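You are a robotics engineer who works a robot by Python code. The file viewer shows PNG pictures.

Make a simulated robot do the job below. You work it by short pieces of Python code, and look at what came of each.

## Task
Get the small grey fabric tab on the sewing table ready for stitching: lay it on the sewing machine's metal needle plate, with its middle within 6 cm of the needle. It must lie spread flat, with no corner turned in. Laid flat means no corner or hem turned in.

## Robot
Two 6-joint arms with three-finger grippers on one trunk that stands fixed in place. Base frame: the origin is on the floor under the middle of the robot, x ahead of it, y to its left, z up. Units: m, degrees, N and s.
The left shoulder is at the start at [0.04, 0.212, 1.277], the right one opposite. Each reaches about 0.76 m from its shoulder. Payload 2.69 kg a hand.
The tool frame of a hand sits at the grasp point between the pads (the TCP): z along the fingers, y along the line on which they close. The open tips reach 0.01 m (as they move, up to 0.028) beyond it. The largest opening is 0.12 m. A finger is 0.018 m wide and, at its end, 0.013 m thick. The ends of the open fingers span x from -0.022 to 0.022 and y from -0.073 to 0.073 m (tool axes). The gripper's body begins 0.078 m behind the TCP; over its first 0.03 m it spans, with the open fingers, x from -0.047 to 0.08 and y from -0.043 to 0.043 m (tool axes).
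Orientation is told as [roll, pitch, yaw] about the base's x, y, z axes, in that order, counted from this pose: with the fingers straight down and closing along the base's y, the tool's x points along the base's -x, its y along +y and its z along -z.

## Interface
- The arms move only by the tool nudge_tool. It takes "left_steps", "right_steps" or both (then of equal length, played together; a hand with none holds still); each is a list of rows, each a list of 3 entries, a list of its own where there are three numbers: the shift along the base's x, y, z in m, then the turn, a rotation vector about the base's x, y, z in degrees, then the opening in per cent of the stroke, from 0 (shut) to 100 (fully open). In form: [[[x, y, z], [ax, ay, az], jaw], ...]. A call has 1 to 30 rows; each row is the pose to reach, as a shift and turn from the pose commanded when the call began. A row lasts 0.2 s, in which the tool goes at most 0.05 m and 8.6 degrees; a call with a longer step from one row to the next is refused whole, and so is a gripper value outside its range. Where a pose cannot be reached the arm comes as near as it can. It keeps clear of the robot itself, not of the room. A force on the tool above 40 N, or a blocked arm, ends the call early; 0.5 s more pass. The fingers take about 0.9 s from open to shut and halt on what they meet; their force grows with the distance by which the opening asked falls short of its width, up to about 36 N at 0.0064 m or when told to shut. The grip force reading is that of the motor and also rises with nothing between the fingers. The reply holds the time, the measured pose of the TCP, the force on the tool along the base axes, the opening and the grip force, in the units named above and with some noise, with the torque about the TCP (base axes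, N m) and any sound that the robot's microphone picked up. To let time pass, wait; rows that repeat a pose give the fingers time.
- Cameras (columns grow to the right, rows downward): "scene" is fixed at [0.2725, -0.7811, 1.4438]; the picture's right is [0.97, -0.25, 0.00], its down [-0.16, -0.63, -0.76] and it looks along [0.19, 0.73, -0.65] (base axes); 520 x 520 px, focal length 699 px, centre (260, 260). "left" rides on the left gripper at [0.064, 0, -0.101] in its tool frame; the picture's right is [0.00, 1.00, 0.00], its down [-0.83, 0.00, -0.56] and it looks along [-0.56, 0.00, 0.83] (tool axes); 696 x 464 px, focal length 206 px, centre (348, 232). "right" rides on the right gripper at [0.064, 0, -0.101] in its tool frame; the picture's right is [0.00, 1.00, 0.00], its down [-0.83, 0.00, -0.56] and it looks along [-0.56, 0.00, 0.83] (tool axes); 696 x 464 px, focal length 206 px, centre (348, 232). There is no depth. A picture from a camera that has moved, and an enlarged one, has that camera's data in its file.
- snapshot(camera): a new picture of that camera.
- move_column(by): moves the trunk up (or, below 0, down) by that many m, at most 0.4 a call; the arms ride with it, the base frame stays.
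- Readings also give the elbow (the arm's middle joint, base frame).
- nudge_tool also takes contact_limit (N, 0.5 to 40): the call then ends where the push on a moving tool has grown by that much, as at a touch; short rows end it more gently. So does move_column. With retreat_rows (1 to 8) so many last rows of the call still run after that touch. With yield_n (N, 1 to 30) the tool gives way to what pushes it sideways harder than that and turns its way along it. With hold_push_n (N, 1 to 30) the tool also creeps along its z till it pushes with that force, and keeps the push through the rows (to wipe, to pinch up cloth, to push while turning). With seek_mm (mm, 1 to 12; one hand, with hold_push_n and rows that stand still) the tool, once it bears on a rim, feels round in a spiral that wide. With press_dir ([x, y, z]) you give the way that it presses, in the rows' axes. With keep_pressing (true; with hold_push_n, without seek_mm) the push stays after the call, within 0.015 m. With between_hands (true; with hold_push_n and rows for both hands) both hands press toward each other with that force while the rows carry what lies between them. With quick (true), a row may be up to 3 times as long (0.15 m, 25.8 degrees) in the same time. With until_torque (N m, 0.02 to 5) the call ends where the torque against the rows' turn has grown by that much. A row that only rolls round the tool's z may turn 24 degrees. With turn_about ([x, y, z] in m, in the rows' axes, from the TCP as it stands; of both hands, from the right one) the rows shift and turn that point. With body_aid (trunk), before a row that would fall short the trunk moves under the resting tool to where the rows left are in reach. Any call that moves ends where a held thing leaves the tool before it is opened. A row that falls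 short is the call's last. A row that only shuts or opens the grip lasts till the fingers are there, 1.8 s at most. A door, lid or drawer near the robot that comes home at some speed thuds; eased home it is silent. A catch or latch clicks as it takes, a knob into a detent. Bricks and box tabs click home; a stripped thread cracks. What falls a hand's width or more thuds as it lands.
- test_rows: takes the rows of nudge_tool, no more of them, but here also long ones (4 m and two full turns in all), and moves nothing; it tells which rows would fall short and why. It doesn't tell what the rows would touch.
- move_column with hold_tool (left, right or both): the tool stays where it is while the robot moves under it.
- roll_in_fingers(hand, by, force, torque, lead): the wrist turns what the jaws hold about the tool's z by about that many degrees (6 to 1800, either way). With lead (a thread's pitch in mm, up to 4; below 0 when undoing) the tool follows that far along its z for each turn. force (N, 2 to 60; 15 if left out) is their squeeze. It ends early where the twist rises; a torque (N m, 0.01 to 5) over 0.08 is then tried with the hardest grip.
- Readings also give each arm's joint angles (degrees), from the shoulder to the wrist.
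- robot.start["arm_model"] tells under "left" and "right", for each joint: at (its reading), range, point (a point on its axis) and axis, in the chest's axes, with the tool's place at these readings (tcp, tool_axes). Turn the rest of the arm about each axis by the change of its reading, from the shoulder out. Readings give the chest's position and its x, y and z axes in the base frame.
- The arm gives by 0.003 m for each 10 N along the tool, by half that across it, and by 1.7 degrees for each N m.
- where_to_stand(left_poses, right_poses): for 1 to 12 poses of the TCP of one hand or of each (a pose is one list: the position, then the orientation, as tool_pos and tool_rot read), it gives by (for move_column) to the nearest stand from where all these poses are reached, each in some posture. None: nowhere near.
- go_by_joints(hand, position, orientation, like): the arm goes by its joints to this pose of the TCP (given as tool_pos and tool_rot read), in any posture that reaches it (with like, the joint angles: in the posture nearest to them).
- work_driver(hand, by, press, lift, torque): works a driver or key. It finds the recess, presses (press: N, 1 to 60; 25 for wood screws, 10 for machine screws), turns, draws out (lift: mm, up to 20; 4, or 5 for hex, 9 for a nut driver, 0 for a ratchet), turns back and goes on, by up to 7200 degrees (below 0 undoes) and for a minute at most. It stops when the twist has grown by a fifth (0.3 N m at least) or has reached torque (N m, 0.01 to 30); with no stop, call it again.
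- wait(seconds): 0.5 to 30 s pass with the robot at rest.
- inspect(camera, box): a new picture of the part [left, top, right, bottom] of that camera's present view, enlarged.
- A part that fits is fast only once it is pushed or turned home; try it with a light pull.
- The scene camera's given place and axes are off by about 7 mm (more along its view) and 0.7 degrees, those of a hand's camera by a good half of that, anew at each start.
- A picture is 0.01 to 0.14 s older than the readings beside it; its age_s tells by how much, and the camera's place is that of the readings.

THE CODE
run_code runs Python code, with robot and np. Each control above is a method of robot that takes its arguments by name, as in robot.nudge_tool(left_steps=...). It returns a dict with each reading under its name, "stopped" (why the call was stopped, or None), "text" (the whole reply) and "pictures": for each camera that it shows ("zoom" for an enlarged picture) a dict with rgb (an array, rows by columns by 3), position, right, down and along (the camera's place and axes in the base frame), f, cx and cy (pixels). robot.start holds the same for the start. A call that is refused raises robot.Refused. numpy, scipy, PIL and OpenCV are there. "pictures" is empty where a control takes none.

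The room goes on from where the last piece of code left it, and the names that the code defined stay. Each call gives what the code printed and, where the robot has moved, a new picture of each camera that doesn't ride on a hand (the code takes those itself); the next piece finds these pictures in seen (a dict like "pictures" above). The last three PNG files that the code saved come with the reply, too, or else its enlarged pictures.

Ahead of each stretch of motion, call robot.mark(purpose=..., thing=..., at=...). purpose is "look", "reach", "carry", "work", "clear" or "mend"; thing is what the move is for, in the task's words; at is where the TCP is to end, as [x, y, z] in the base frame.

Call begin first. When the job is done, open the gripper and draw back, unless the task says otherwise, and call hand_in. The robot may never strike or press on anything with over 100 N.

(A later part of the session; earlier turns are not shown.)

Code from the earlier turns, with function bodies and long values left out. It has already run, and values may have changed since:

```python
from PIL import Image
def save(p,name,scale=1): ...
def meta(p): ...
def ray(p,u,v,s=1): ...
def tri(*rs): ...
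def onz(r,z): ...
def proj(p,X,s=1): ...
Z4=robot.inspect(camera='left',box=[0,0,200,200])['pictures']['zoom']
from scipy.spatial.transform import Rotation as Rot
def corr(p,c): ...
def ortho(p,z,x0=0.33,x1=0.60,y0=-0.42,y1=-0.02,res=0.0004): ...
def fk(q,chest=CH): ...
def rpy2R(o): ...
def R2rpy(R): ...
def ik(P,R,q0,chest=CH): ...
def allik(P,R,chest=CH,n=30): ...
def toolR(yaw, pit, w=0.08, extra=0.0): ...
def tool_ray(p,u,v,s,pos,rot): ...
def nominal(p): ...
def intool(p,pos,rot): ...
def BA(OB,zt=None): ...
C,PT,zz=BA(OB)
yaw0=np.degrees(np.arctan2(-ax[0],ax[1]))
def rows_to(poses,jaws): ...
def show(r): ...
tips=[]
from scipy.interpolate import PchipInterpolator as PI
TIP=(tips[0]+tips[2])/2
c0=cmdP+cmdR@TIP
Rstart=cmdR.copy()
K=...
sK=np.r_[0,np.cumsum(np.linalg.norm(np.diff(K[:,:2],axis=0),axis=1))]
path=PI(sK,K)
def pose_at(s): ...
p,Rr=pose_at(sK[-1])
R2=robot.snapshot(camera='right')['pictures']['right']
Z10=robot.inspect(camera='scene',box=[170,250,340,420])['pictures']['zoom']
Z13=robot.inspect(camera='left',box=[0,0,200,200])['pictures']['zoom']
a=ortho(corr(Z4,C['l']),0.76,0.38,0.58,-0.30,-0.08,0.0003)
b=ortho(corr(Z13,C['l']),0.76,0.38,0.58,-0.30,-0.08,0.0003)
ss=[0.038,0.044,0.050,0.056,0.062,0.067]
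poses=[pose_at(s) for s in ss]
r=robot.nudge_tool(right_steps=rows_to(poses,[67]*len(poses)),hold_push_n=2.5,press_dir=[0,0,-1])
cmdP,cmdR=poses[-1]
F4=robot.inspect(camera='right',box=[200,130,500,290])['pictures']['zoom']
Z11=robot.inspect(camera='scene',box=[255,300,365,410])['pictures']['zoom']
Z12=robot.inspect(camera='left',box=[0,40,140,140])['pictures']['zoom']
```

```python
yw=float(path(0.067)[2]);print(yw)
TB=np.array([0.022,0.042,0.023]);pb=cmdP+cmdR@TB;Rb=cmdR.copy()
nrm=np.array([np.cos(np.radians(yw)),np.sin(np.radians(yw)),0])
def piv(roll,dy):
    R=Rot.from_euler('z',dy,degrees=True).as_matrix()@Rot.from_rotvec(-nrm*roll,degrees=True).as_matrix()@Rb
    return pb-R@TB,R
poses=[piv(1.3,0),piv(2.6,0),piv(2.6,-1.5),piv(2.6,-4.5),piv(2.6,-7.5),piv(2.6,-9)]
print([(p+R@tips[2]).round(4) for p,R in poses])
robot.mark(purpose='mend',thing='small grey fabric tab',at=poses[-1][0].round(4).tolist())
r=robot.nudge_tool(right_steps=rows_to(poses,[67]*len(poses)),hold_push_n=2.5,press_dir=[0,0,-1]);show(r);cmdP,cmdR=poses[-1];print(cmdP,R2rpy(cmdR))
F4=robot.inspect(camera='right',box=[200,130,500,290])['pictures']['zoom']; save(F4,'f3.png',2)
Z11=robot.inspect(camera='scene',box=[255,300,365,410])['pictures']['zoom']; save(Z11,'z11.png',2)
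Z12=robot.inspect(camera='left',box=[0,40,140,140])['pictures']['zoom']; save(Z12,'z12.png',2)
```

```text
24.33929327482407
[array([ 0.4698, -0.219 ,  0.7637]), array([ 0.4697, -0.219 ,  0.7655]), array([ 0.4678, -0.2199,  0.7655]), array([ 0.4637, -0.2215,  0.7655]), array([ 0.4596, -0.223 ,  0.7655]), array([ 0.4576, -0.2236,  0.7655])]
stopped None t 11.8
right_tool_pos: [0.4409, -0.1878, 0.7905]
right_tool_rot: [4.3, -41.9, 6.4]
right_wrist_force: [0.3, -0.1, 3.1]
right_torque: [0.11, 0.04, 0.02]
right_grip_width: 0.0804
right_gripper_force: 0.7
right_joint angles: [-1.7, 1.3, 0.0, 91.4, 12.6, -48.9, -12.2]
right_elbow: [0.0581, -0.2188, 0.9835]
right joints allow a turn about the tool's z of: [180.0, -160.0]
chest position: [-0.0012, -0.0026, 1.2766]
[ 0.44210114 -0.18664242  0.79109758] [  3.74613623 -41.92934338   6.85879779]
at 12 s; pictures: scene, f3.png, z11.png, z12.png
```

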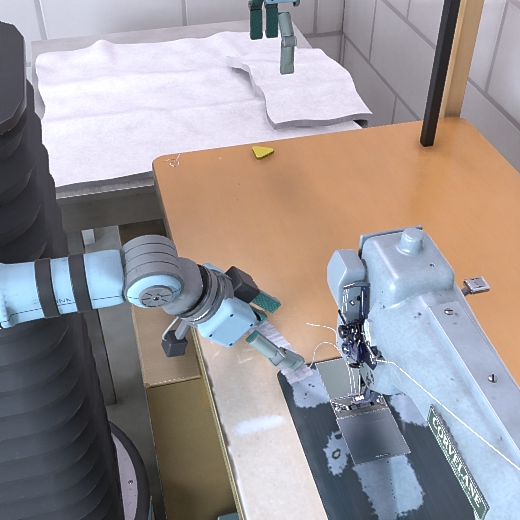

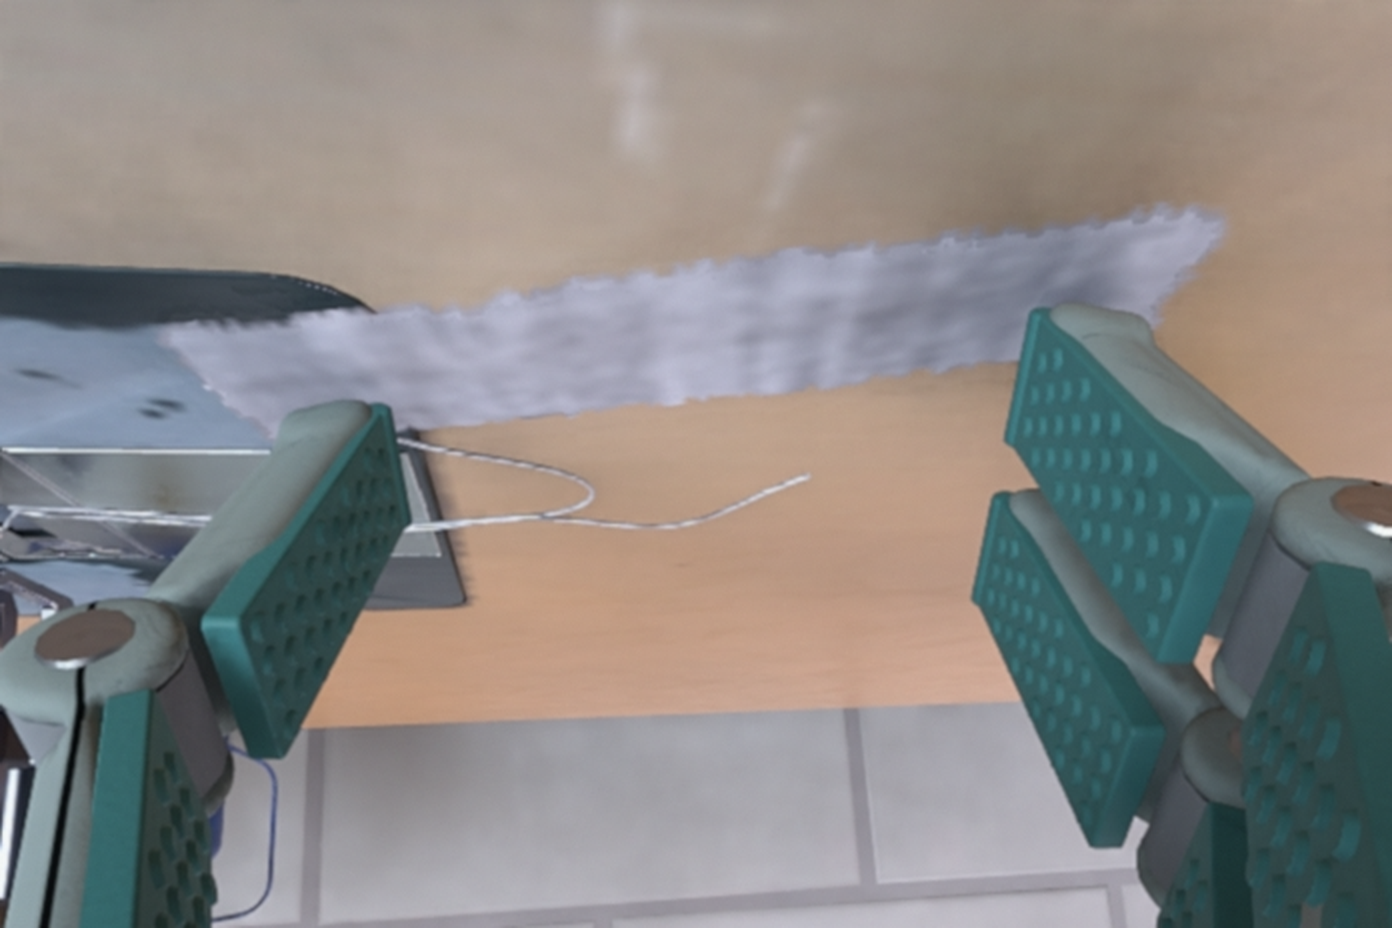

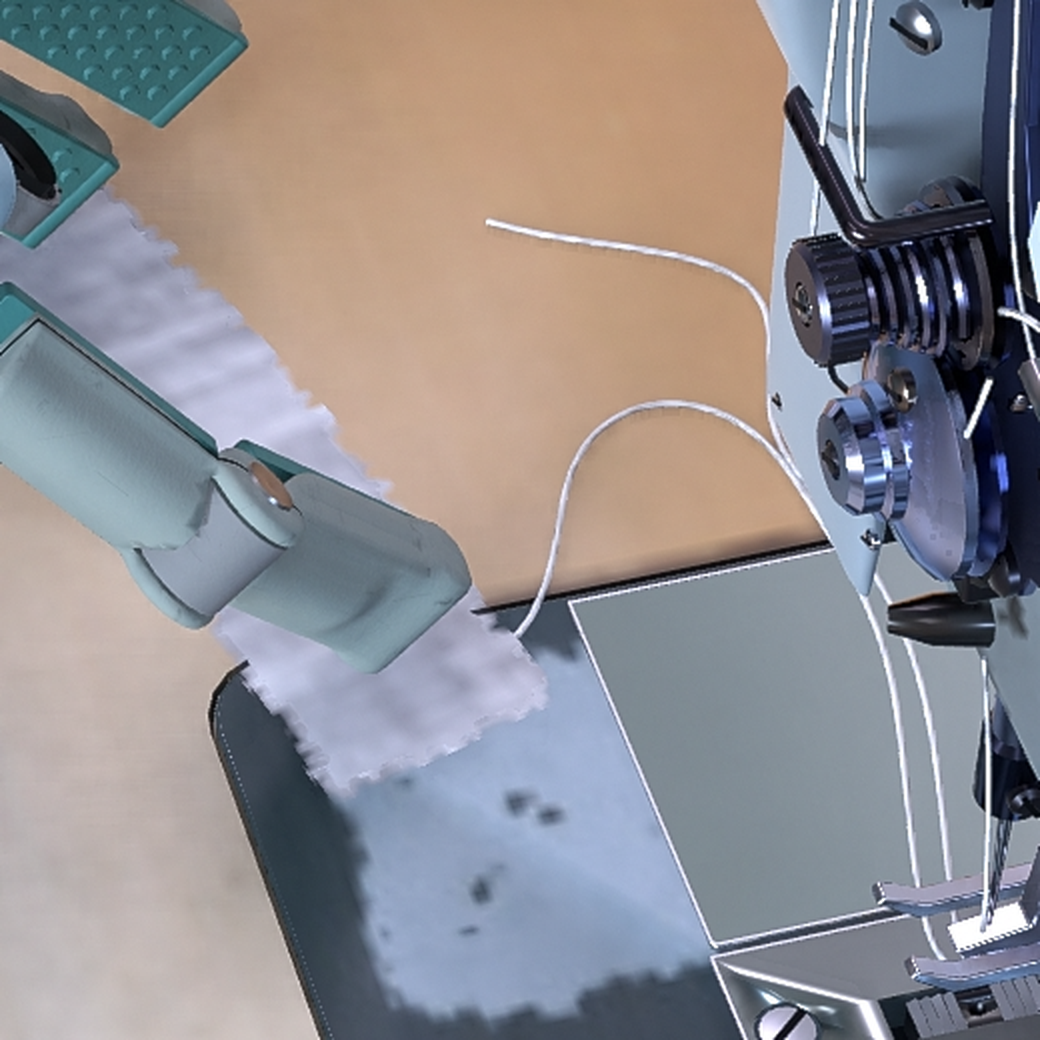

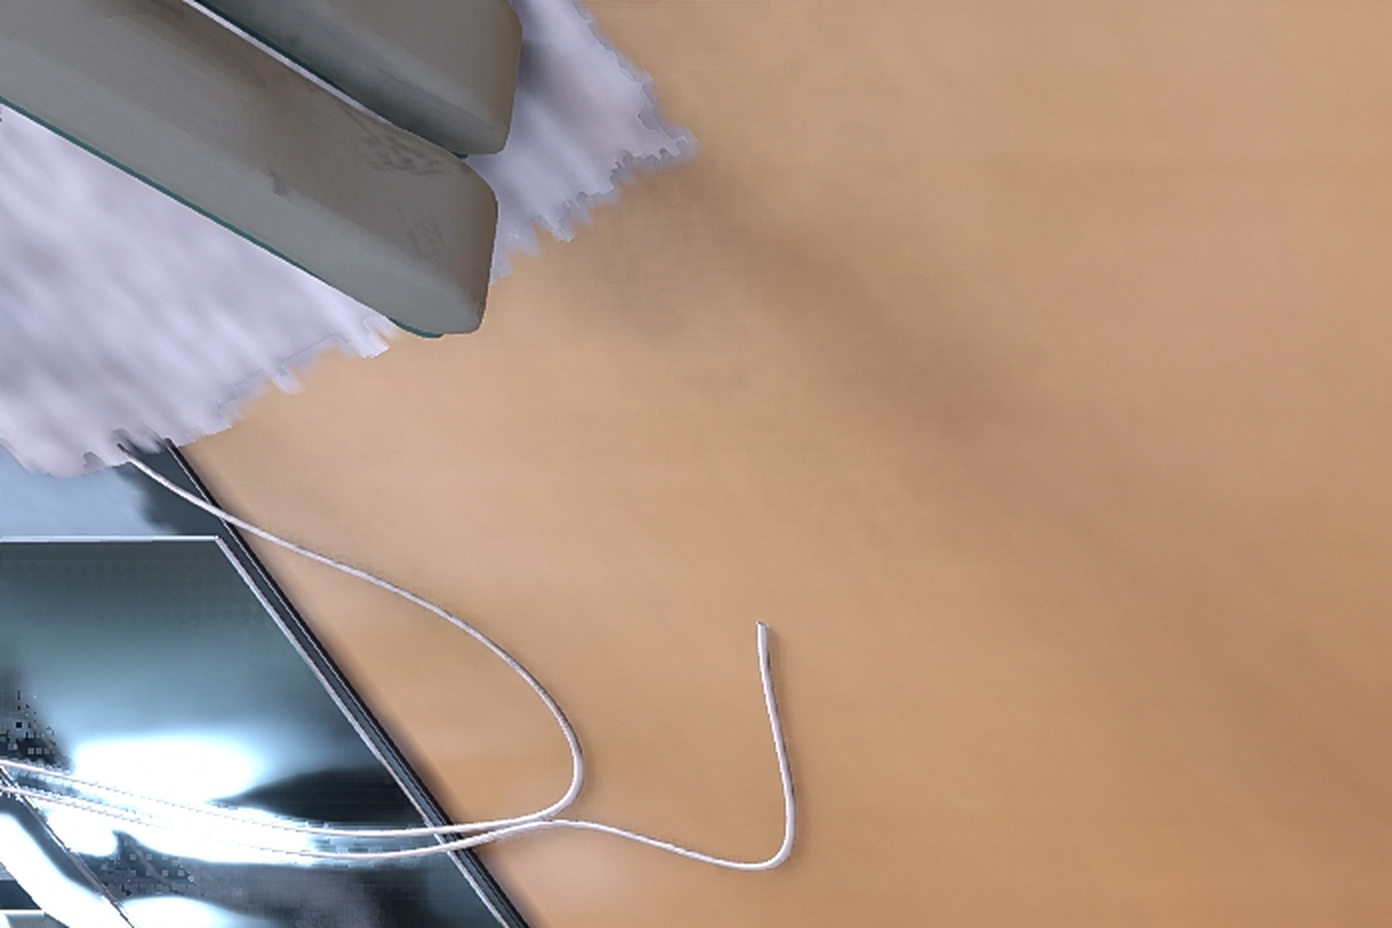

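```python
pl,Rl=piv(0,-9);c1=pl+Rl@TIP;print(c1)
K=np.array([[c1[0],c1[1],yw-9,42],[0.452,-0.215,7,45],[0.459,-0.25,1,49],[0.465,-0.283,0,52],[0.477,-0.298,0,52],[0.496,-0.299,0,52]])
sK=np.r_[0,np.cumsum(np.linalg.norm(np.diff(K[:,:2],axis=0),axis=1))];path=PI(sK,K);print(sK)
def pose_at(s):
    x,y,yw,pt=path(s);R=toolR(yw,pt)
    return np.array([x,y,c1[2]])-R@TIP,R
p,Rr=pose_at(sK[-1])
for t in [(-.047,-.03,-.078),(-.047,.03,-.078),(-.047,0,-.13),(-.03,-.043,-.07),(-.03,.043,-.07),(-.022,.04,.023),(-.024,.05,-.015),(-.009,-.04,.023),(.085,-.015,-.105)]: print(t,(p+Rr@np.array(t)).round(3))
ss=np.r_[0,0.003,np.linspace(0.009,sK[4]-0.004,13),sK[4]]
for s in ss[5:]:
    a,b=pose_at(s);print('lead finger front',(a+b@np.array([-.009,-.047,.023])).round(3))
poses=[piv(1.2,-9)]+[pose_at(s) for s in ss]
rows=rows_to(poses,[67]*len(poses));t=robot.test_rows(right_steps=rows)['text'];print(t)
if 'every row' in t:
    robot.mark(purpose='carry',thing='small grey fabric tab',at=p.round(4).tolist())
    r=robot.nudge_tool(right_steps=rows,hold_push_n=2.5,press_dir=[0,0,-1]);show(r);cmdP,cmdR=poses[-1];print(cmdP,R2rpy(cmdR))
    R3=robot.snapshot(camera='right')['pictures']['right']; save(R3,'r2.png',2)
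    Z11=robot.inspect(camera='scene',box=[250,310,400,460])['pictures']['zoom']; save(Z11,'z11.png',2)
    F4=robot.inspect(camera='right',box=[200,130,500,290])['pictures']['zoom']; save(F4,'f3.png',2)
```

```text
[ 0.44577967 -0.18473997  0.76169549]
[0.         0.03089275 0.06658588 0.1001269  0.11933628 0.13836257]
(-0.047, -0.03, -0.078) [ 0.452 -0.337  0.869]
(-0.047, 0.03, -0.078) [ 0.457 -0.278  0.876]
(-0.047, 0, -0.13) [ 0.413 -0.308  0.905]
(-0.03, -0.043, -0.07) [ 0.447 -0.348  0.85 ]
(-0.03, 0.043, -0.07) [ 0.454 -0.263  0.859]
(-0.022, 0.04, 0.023) [ 0.522 -0.265  0.795]
(-0.024, 0.05, -0.015) [ 0.494 -0.255  0.821]
(-0.009, -0.04, 0.023) [ 0.507 -0.342  0.776]
(0.085, -0.015, -0.105) [ 0.351 -0.304  0.785]
lead finger front [ 0.47  -0.268  0.774]
lead finger front [ 0.47  -0.277  0.775]
lead finger front [ 0.47  -0.286  0.775]
lead finger front [ 0.471 -0.295  0.775]
lead finger front [ 0.472 -0.304  0.775]
lead finger front [ 0.473 -0.313  0.775]
lead finger front [ 0.473 -0.322  0.776]
lead finger front [ 0.475 -0.331  0.776]
lead finger front [ 0.479 -0.339  0.776]
lead finger front [ 0.485 -0.347  0.776]
lead finger front [ 0.488 -0.348  0.776]
every row is in reach
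stopped None t 15.7
right_tool_pos: [0.4671, -0.2996, 0.7882]
right_tool_rot: [10.2, -51.3, -12.8]
right_wrist_force: [-0.7, 0.0, 3.0]
right_torque: [0.08, -0.04, -0.02]
right_grip_width: 0.0804
right_gripper_force: 0.2
right_joint angles: [-0.7, 14.3, 0.0, 80.1, 19.2, -27.8, 2.3]
right_elbow: [0.0624, -0.2834, 0.9957]
right joints allow a turn about the tool's z of: [170.0, -170.0]
chest position: [-0.0014, -0.0023, 1.2766]
[ 0.46825205 -0.30016576  0.78798026] [ 10.15303502 -51.28434703 -12.92644053]
at 16 s; pictures: scene, r2.png, z11.png, f3.png
```

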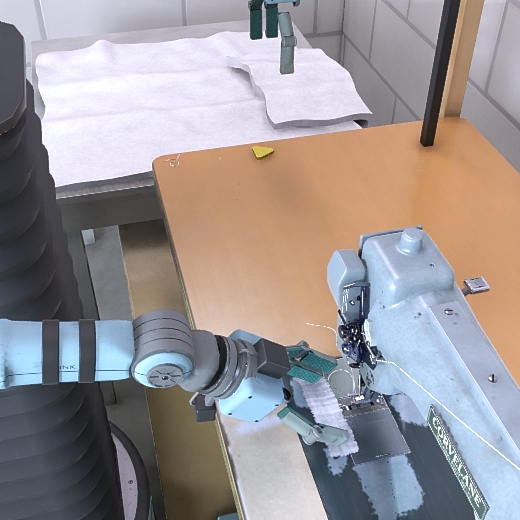

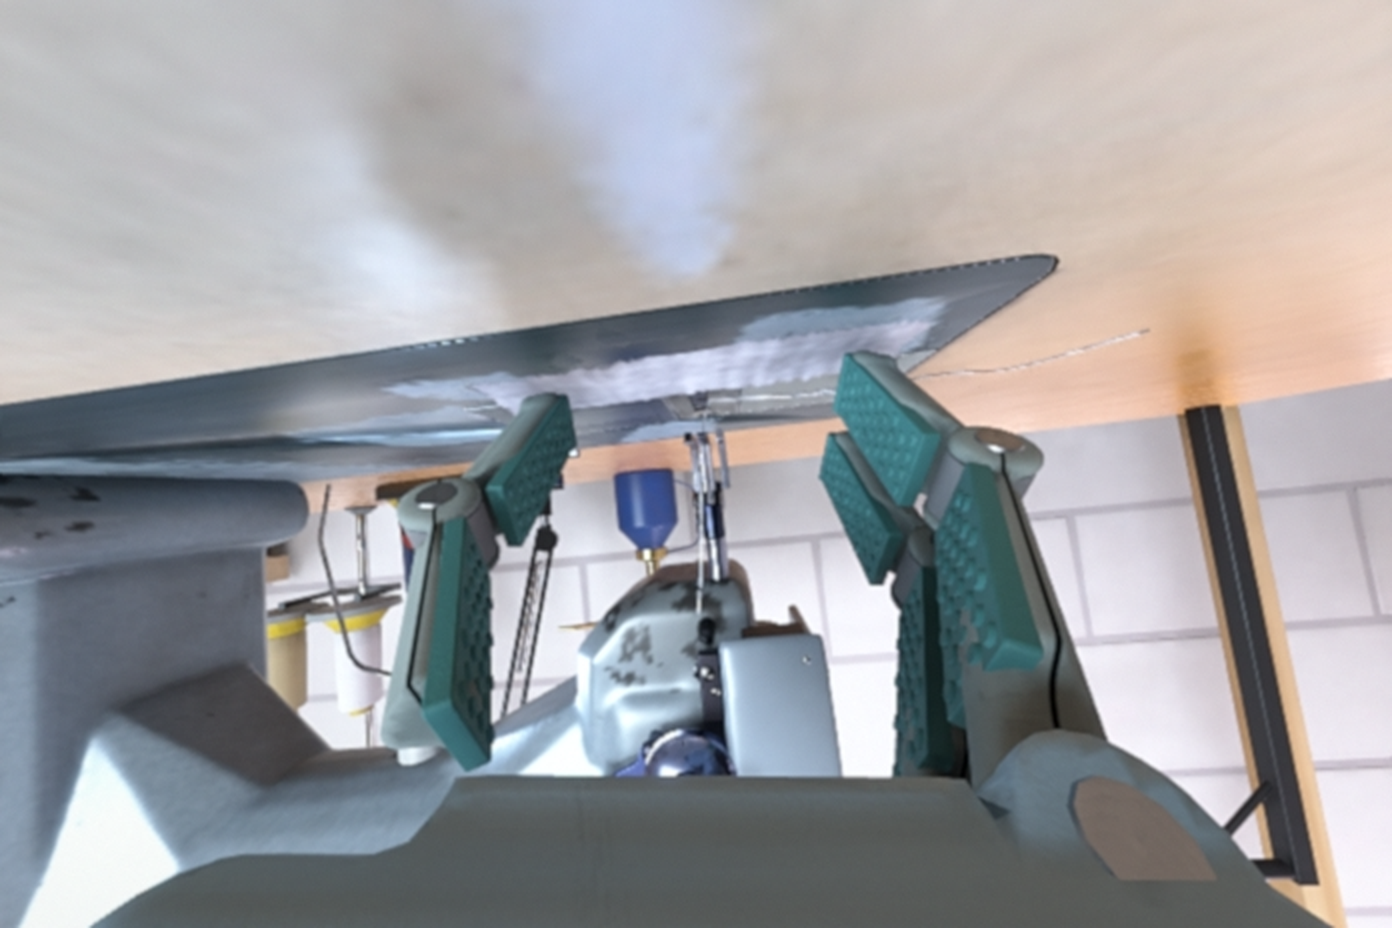

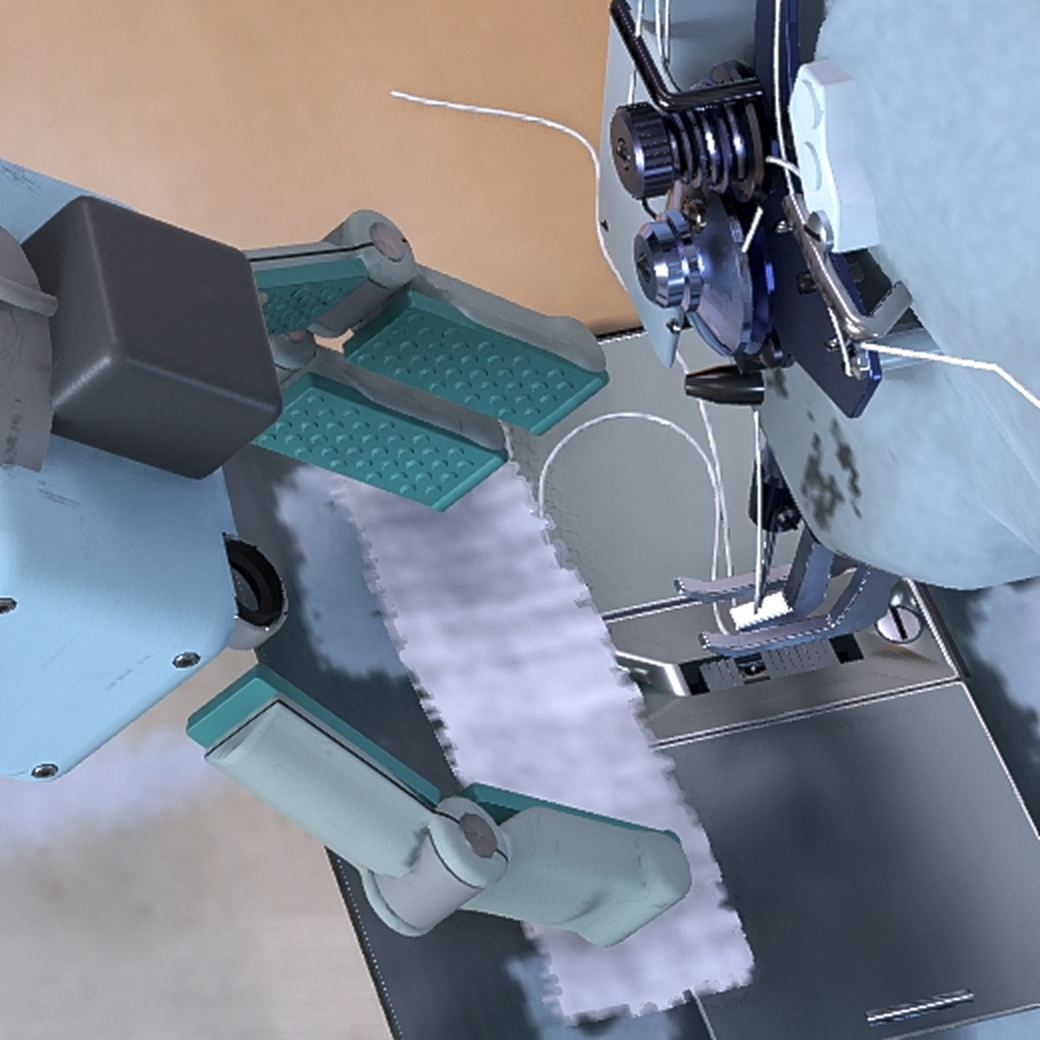

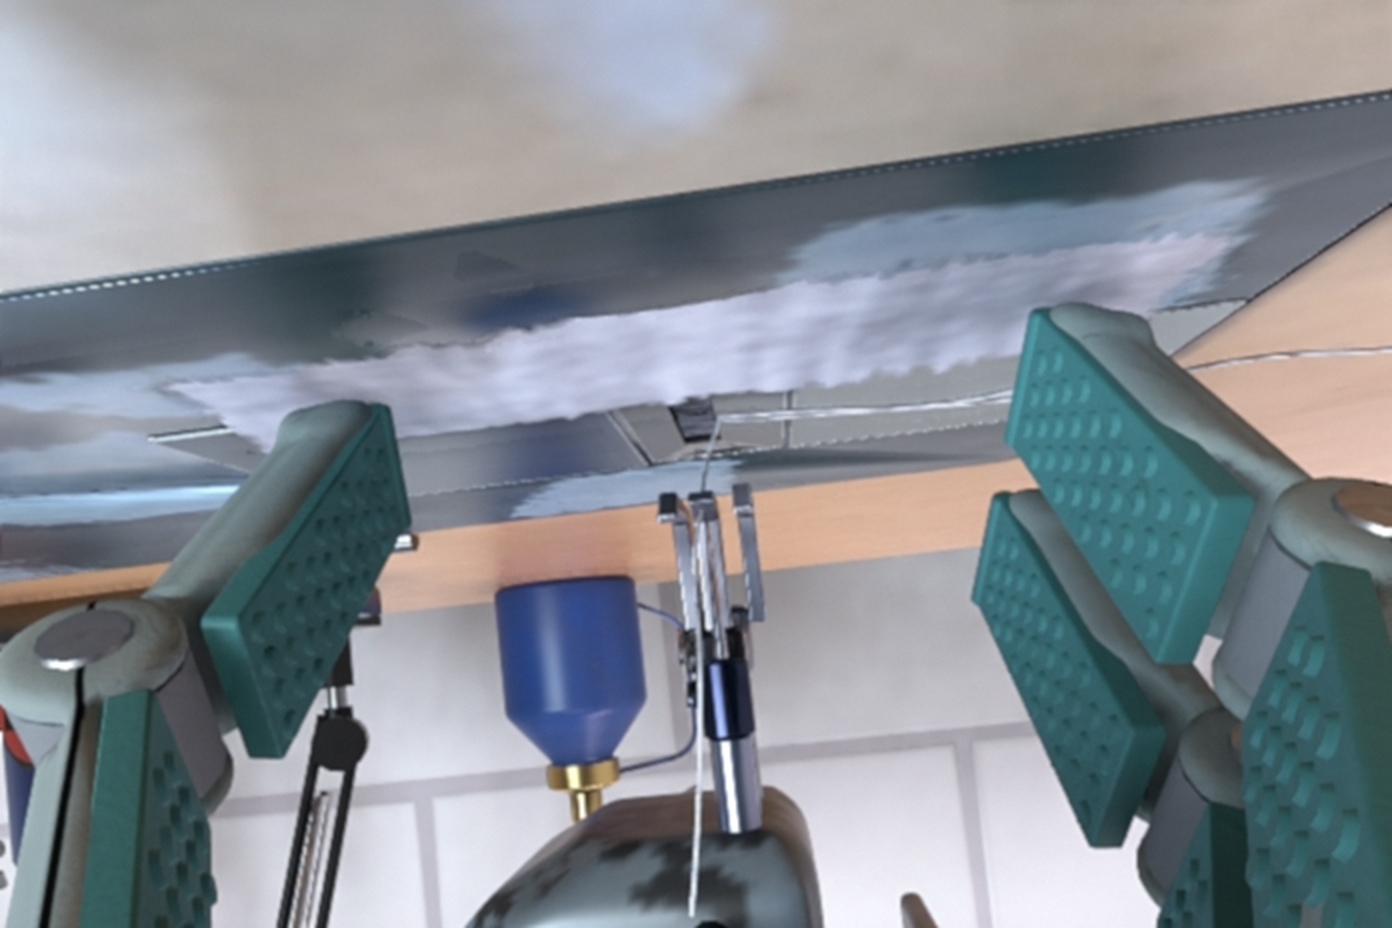

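```python
ss=[sK[4]+d for d in (0.003,0.008,0.013,0.017)]+[sK[-1]]
poses=[pose_at(s) for s in ss]
poses[-1]=(poses[-1][0]+[0.0015,0,0],poses[-1][1])
rows=rows_to(poses,[67]*len(poses))
robot.mark(purpose='carry',thing='small grey fabric tab',at=poses[-1][0].round(4).tolist())
try:
    r=robot.nudge_tool(right_steps=rows,hold_push_n=2.5,press_dir=[0,0,-1],contact_limit=6)
except robot.Refused as e:
    print(e); r=robot.nudge_tool(right_steps=rows,contact_limit=6)
show(r);cmdP,cmdR=poses[-1];print(cmdP,R2rpy(cmdR))
R3=robot.snapshot(camera='right')['pictures']['right']; save(R3,'r2.png',2)
Z11=robot.inspect(camera='scene',box=[265,320,415,470])['pictures']['zoom']; save(Z11,'z11.png',2)
F4=robot.inspect(camera='right',box=[200,130,500,290])['pictures']['zoom']; save(F4,'f3.png',2)
```

```text
stopped stopped in row 4 (right hand): the force on the tool changed by as much as was asked; the commanded pose now lies on the row's line, as far along as the tool got t 16.9
right_tool_pos: [0.4749, -0.2999, 0.789]
right_tool_rot: [10.1, -51.1, -12.8]
right_wrist_force: [-3.3, 0.8, 1.3]
right_torque: [-0.01, 0.03, -0.08]
right_grip_width: 0.0804
right_gripper_force: 0.1
right_joint angles: [0.6, 14.0, 0.0, 79.0, 18.7, -28.2, 2.4]
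right_elbow: [0.0716, -0.2842, 0.9919]
right joints allow a turn about the tool's z of: [170.0, -170.0]
chest position: [-0.0007, -0.0026, 1.2766]
stopped in row 4 (right hand): the force on the tool changed by as much as was asked; the commanded pose now lies on the row's line, as far along as the tool got
[ 0.48875205 -0.30116576  0.78798026] [ 10.15303502 -51.28434703 -12.92644053]
at 17 s; pictures: scene, r2.png, z11.png, f3.png
```

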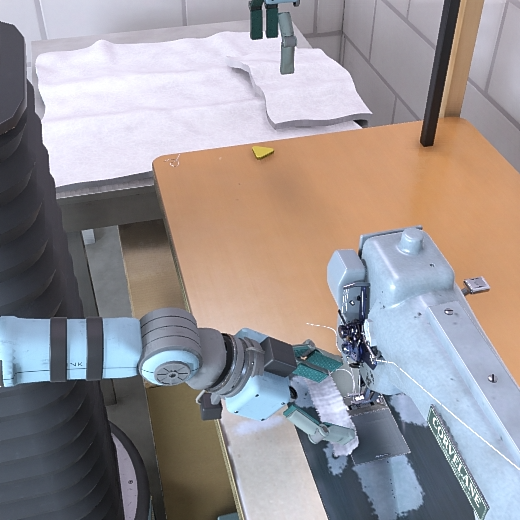

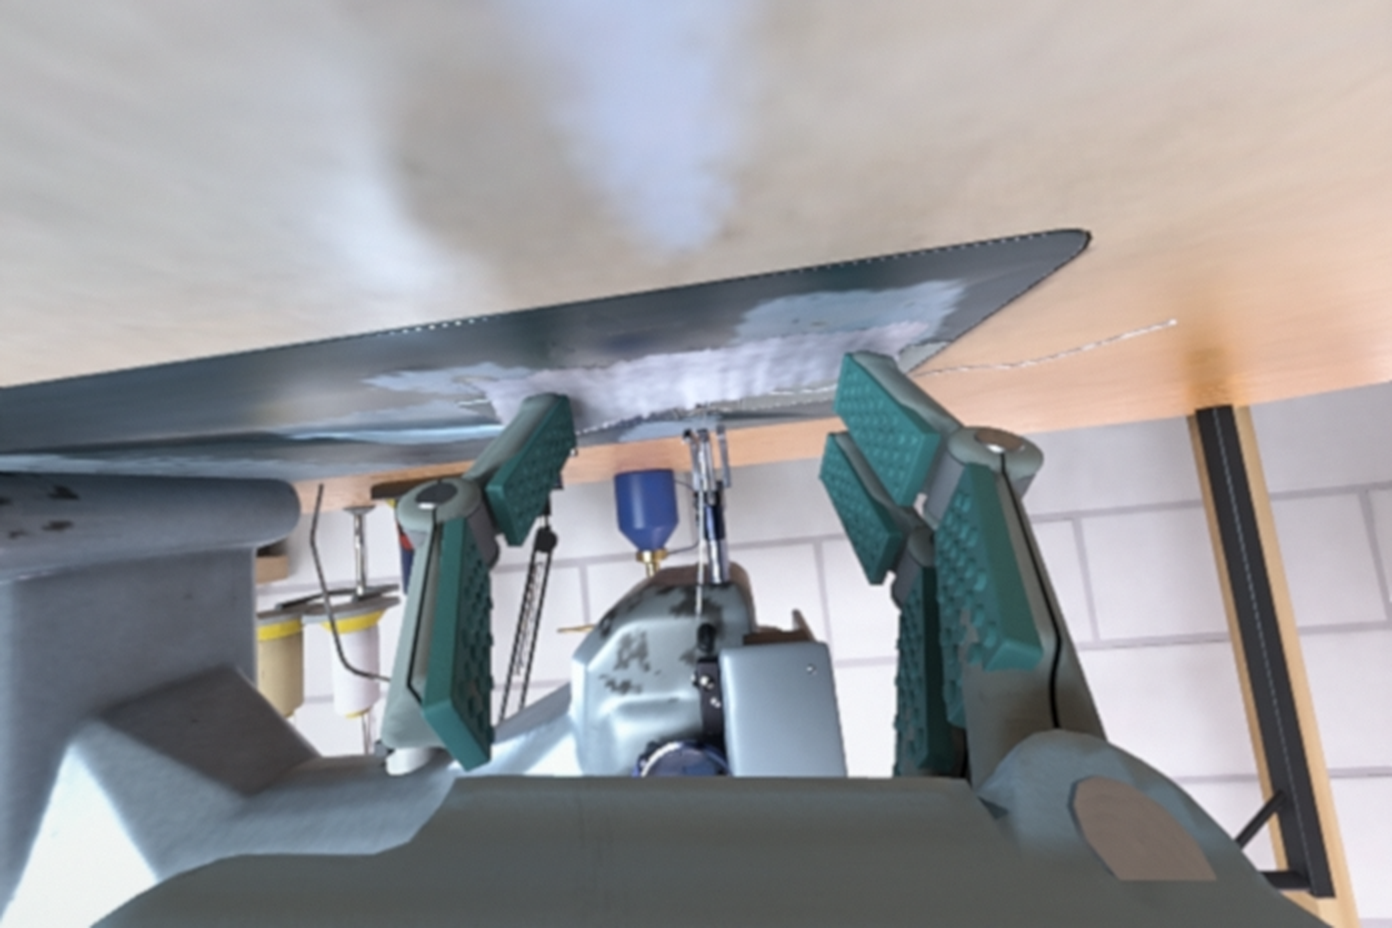

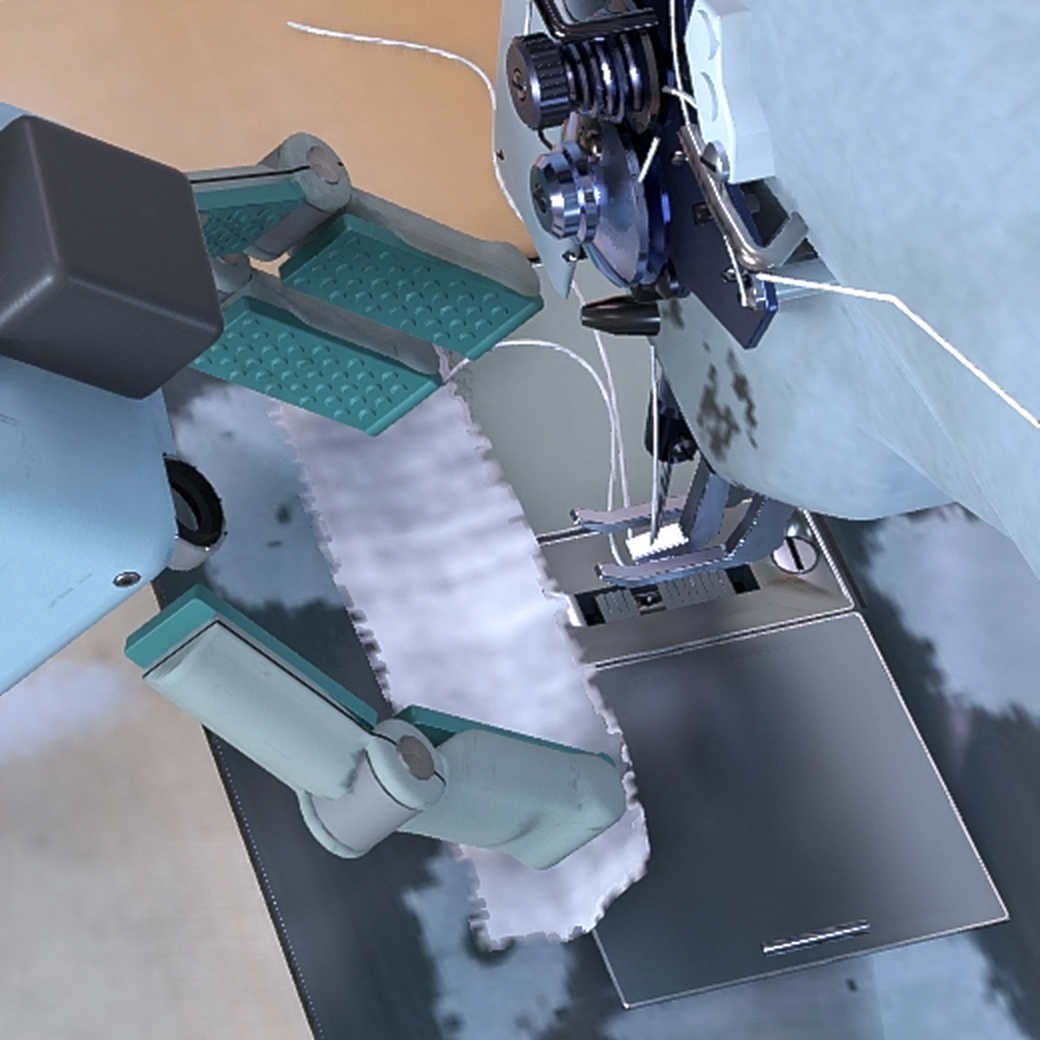

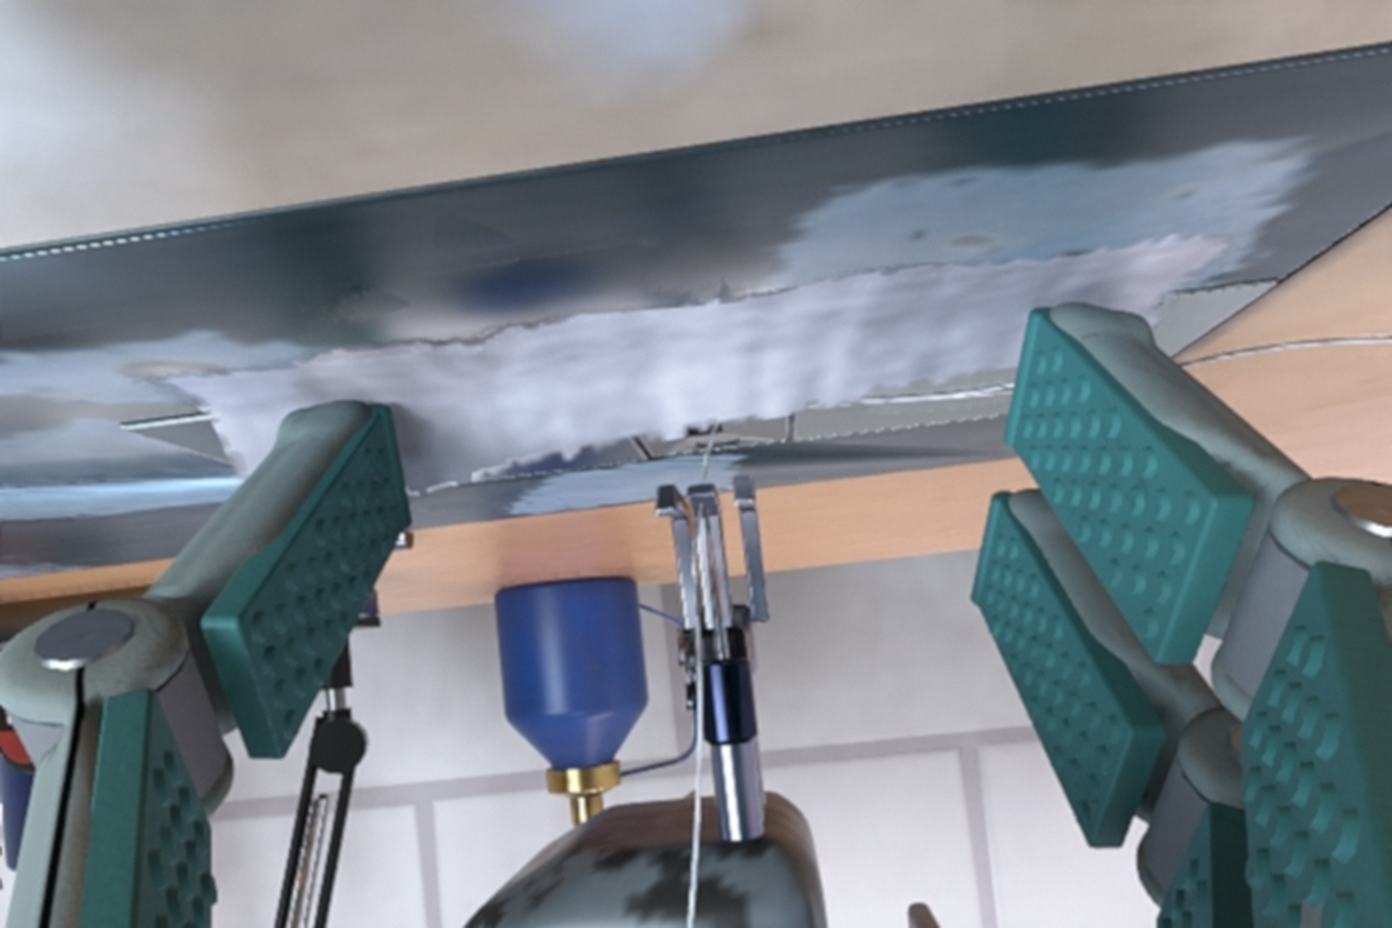

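```python
cmdP=np.array([0.4757,-0.3005,0.789])
D=[(0.0003,0.0008),(0.0015,0.0011),(0.003,0.0012),(0.005,0.0012),(0.008,0.0011),(0.011,0.001),(0.013,0.001)]
poses=[(cmdP+[dx,0,dz],cmdR) for dx,dz in D]
robot.mark(purpose='carry',thing='small grey fabric tab',at=poses[-1][0].round(4).tolist())
r=robot.nudge_tool(right_steps=rows_to(poses,[67]*len(poses)),hold_push_n=1.5,press_dir=[0,0,-1],contact_limit=6)
show(r);cmdP=np.array(r['right_tool_pos'])
Z11=robot.inspect(camera='scene',box=[265,320,415,470])['pictures']['zoom']; save(Z11,'z11.png',2)
F4=robot.inspect(camera='right',box=[200,130,500,290])['pictures']['zoom']; save(F4,'f3.png',2)
```

```text
stopped None t 18.6
right_tool_pos: [0.4871, -0.3014, 0.7886]
right_tool_rot: [10.2, -51.3, -12.7]
right_wrist_force: [-1.3, 0.8, 3.0]
right_torque: [0.1, 0.01, 0.02]
right_grip_width: 0.0804
right_gripper_force: 0.6
right_joint angles: [3.4, 13.7, 0.0, 75.7, 20.0, -27.7, 0.4]
right_elbow: [0.084, -0.2813, 0.9968]
right joints allow a turn about the tool's z of: [170.0, -170.0]
chest position: [-0.0014, -0.0023, 1.2766]
at 19 s; pictures: scene, z11.png, f3.png
```

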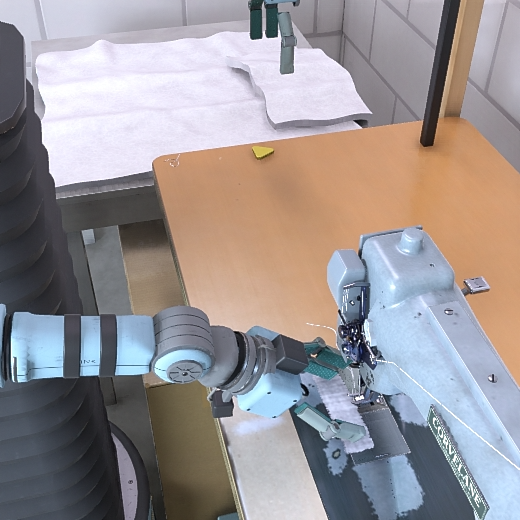

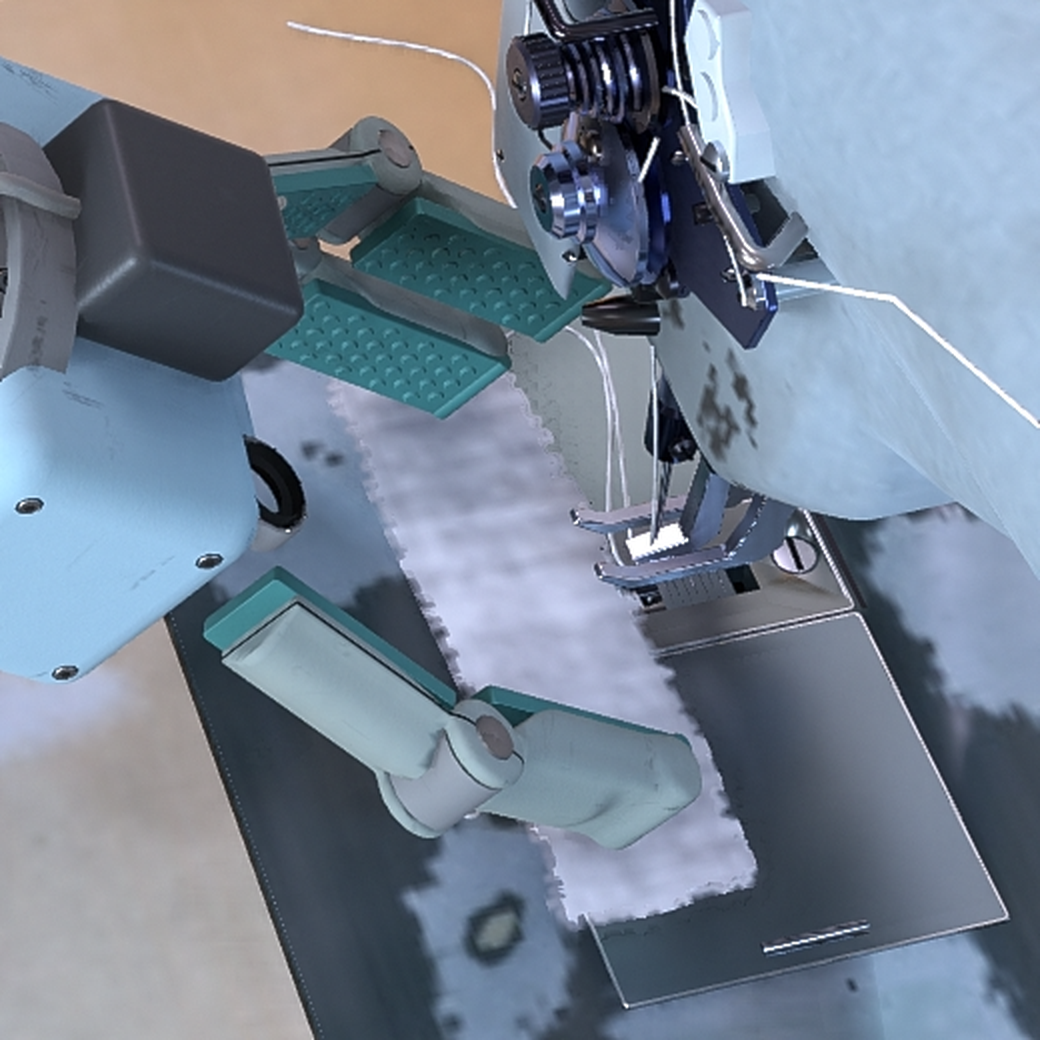

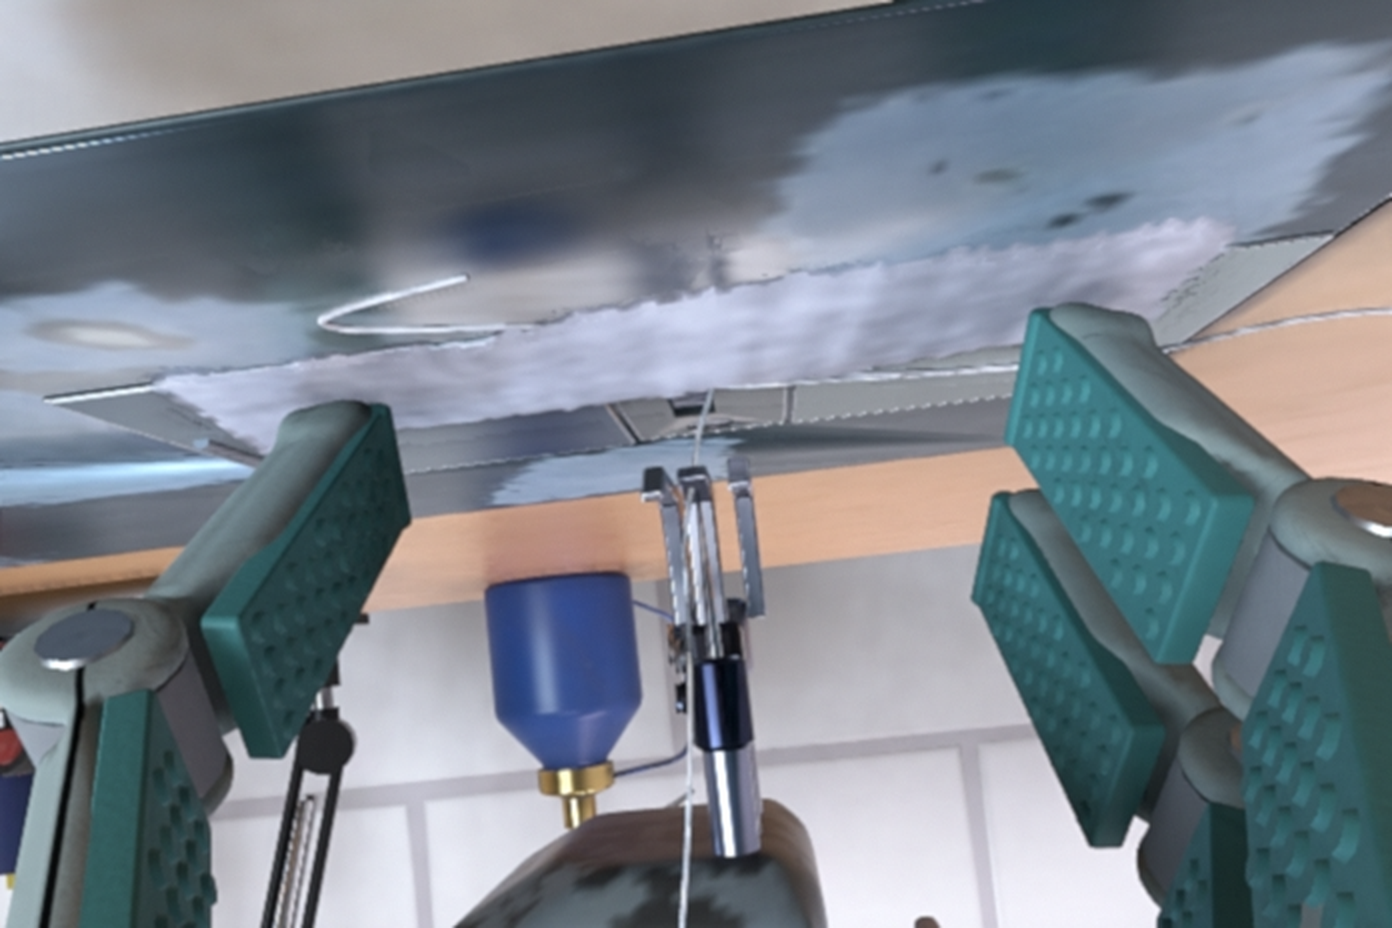

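```python
pcF=corr(F4,C['r']);pcS=corr(Z11,C['s'])
for z in (0.759,0.760,0.761):
    print(z,[ (n,onz(ray(pcF,*q,2),z)[:2].tolist()) for n,q in [('tip',(466,277)),('mid',(390,296)),('bend',(321,321)),('in',(545,322)),('Rfo',(45,398)),('Lfo',(1331,236)),('spot',(108,334)),('dot',(1064,220))]])
print(PT['Rfo'],PT['Lfo'],PT['spot'],PT['dot'])
print('scene bend',onz(ray(pcS,470,816,2),0.7595))
print('lead finger',cmdP+cmdR@np.array([0.009,-0.042,0.023]),cmdP+cmdR@np.array([0.009,-0.051,0.023]))
a=ortho(pcF,0.7605,0.44,0.54,-0.39,-0.21,0.0002);b=ortho(pcS,0.7598,0.44,0.54,-0.39,-0.21,0.0002)
Image.fromarray(np.vstack([a,b])).save('o.png')
Z12=robot.inspect(camera='left',box=[0,70,116,160])['pictures']['zoom']; save(Z12,'z12.png',2)
```

```text
0.759 [('tip', [0.4686, -0.319]), ('mid', [0.4706, -0.3277]), ('bend', [0.4748, -0.3372]), ('in', [0.4846, -0.3147]), ('Rfo', [0.4872, -0.3791]), ('Lfo', [0.492, -0.2222]), ('spot', [0.4701, -0.3583]), ('dot', [0.4756, -0.2578])]
0.76 [('tip', [0.4662, -0.3183]), ('mid', [0.4682, -0.3268]), ('bend', [0.4722, -0.336]), ('in', [0.4818, -0.3141]), ('Rfo', [0.4843, -0.3769]), ('Lfo', [0.489, -0.224]), ('spot', [0.4677, -0.3566]), ('dot', [0.473, -0.2588])]
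0.761 [('tip', [0.4638, -0.3176]), ('mid', [0.4657, -0.3259]), ('bend', [0.4696, -0.3349]), ('in', [0.479, -0.3135]), ('Rfo', [0.4815, -0.3746]), ('Lfo', [0.486, -0.2259]), ('spot', [0.4653, -0.3549]), ('dot', [0.4704, -0.2597])]
[ 0.4833 -0.3765  0.759 ] [ 0.4863 -0.2241  0.759 ] [ 0.4677 -0.3577  0.7592] [ 0.4694 -0.2552  0.759 ]
scene bend [ 0.471  -0.3362  0.7595]
lead finger [ 0.49611992 -0.34172764  0.76278678] [ 0.49534466 -0.35063911  0.76179449]
at 19 s; pictures: o.png, z12.png
```

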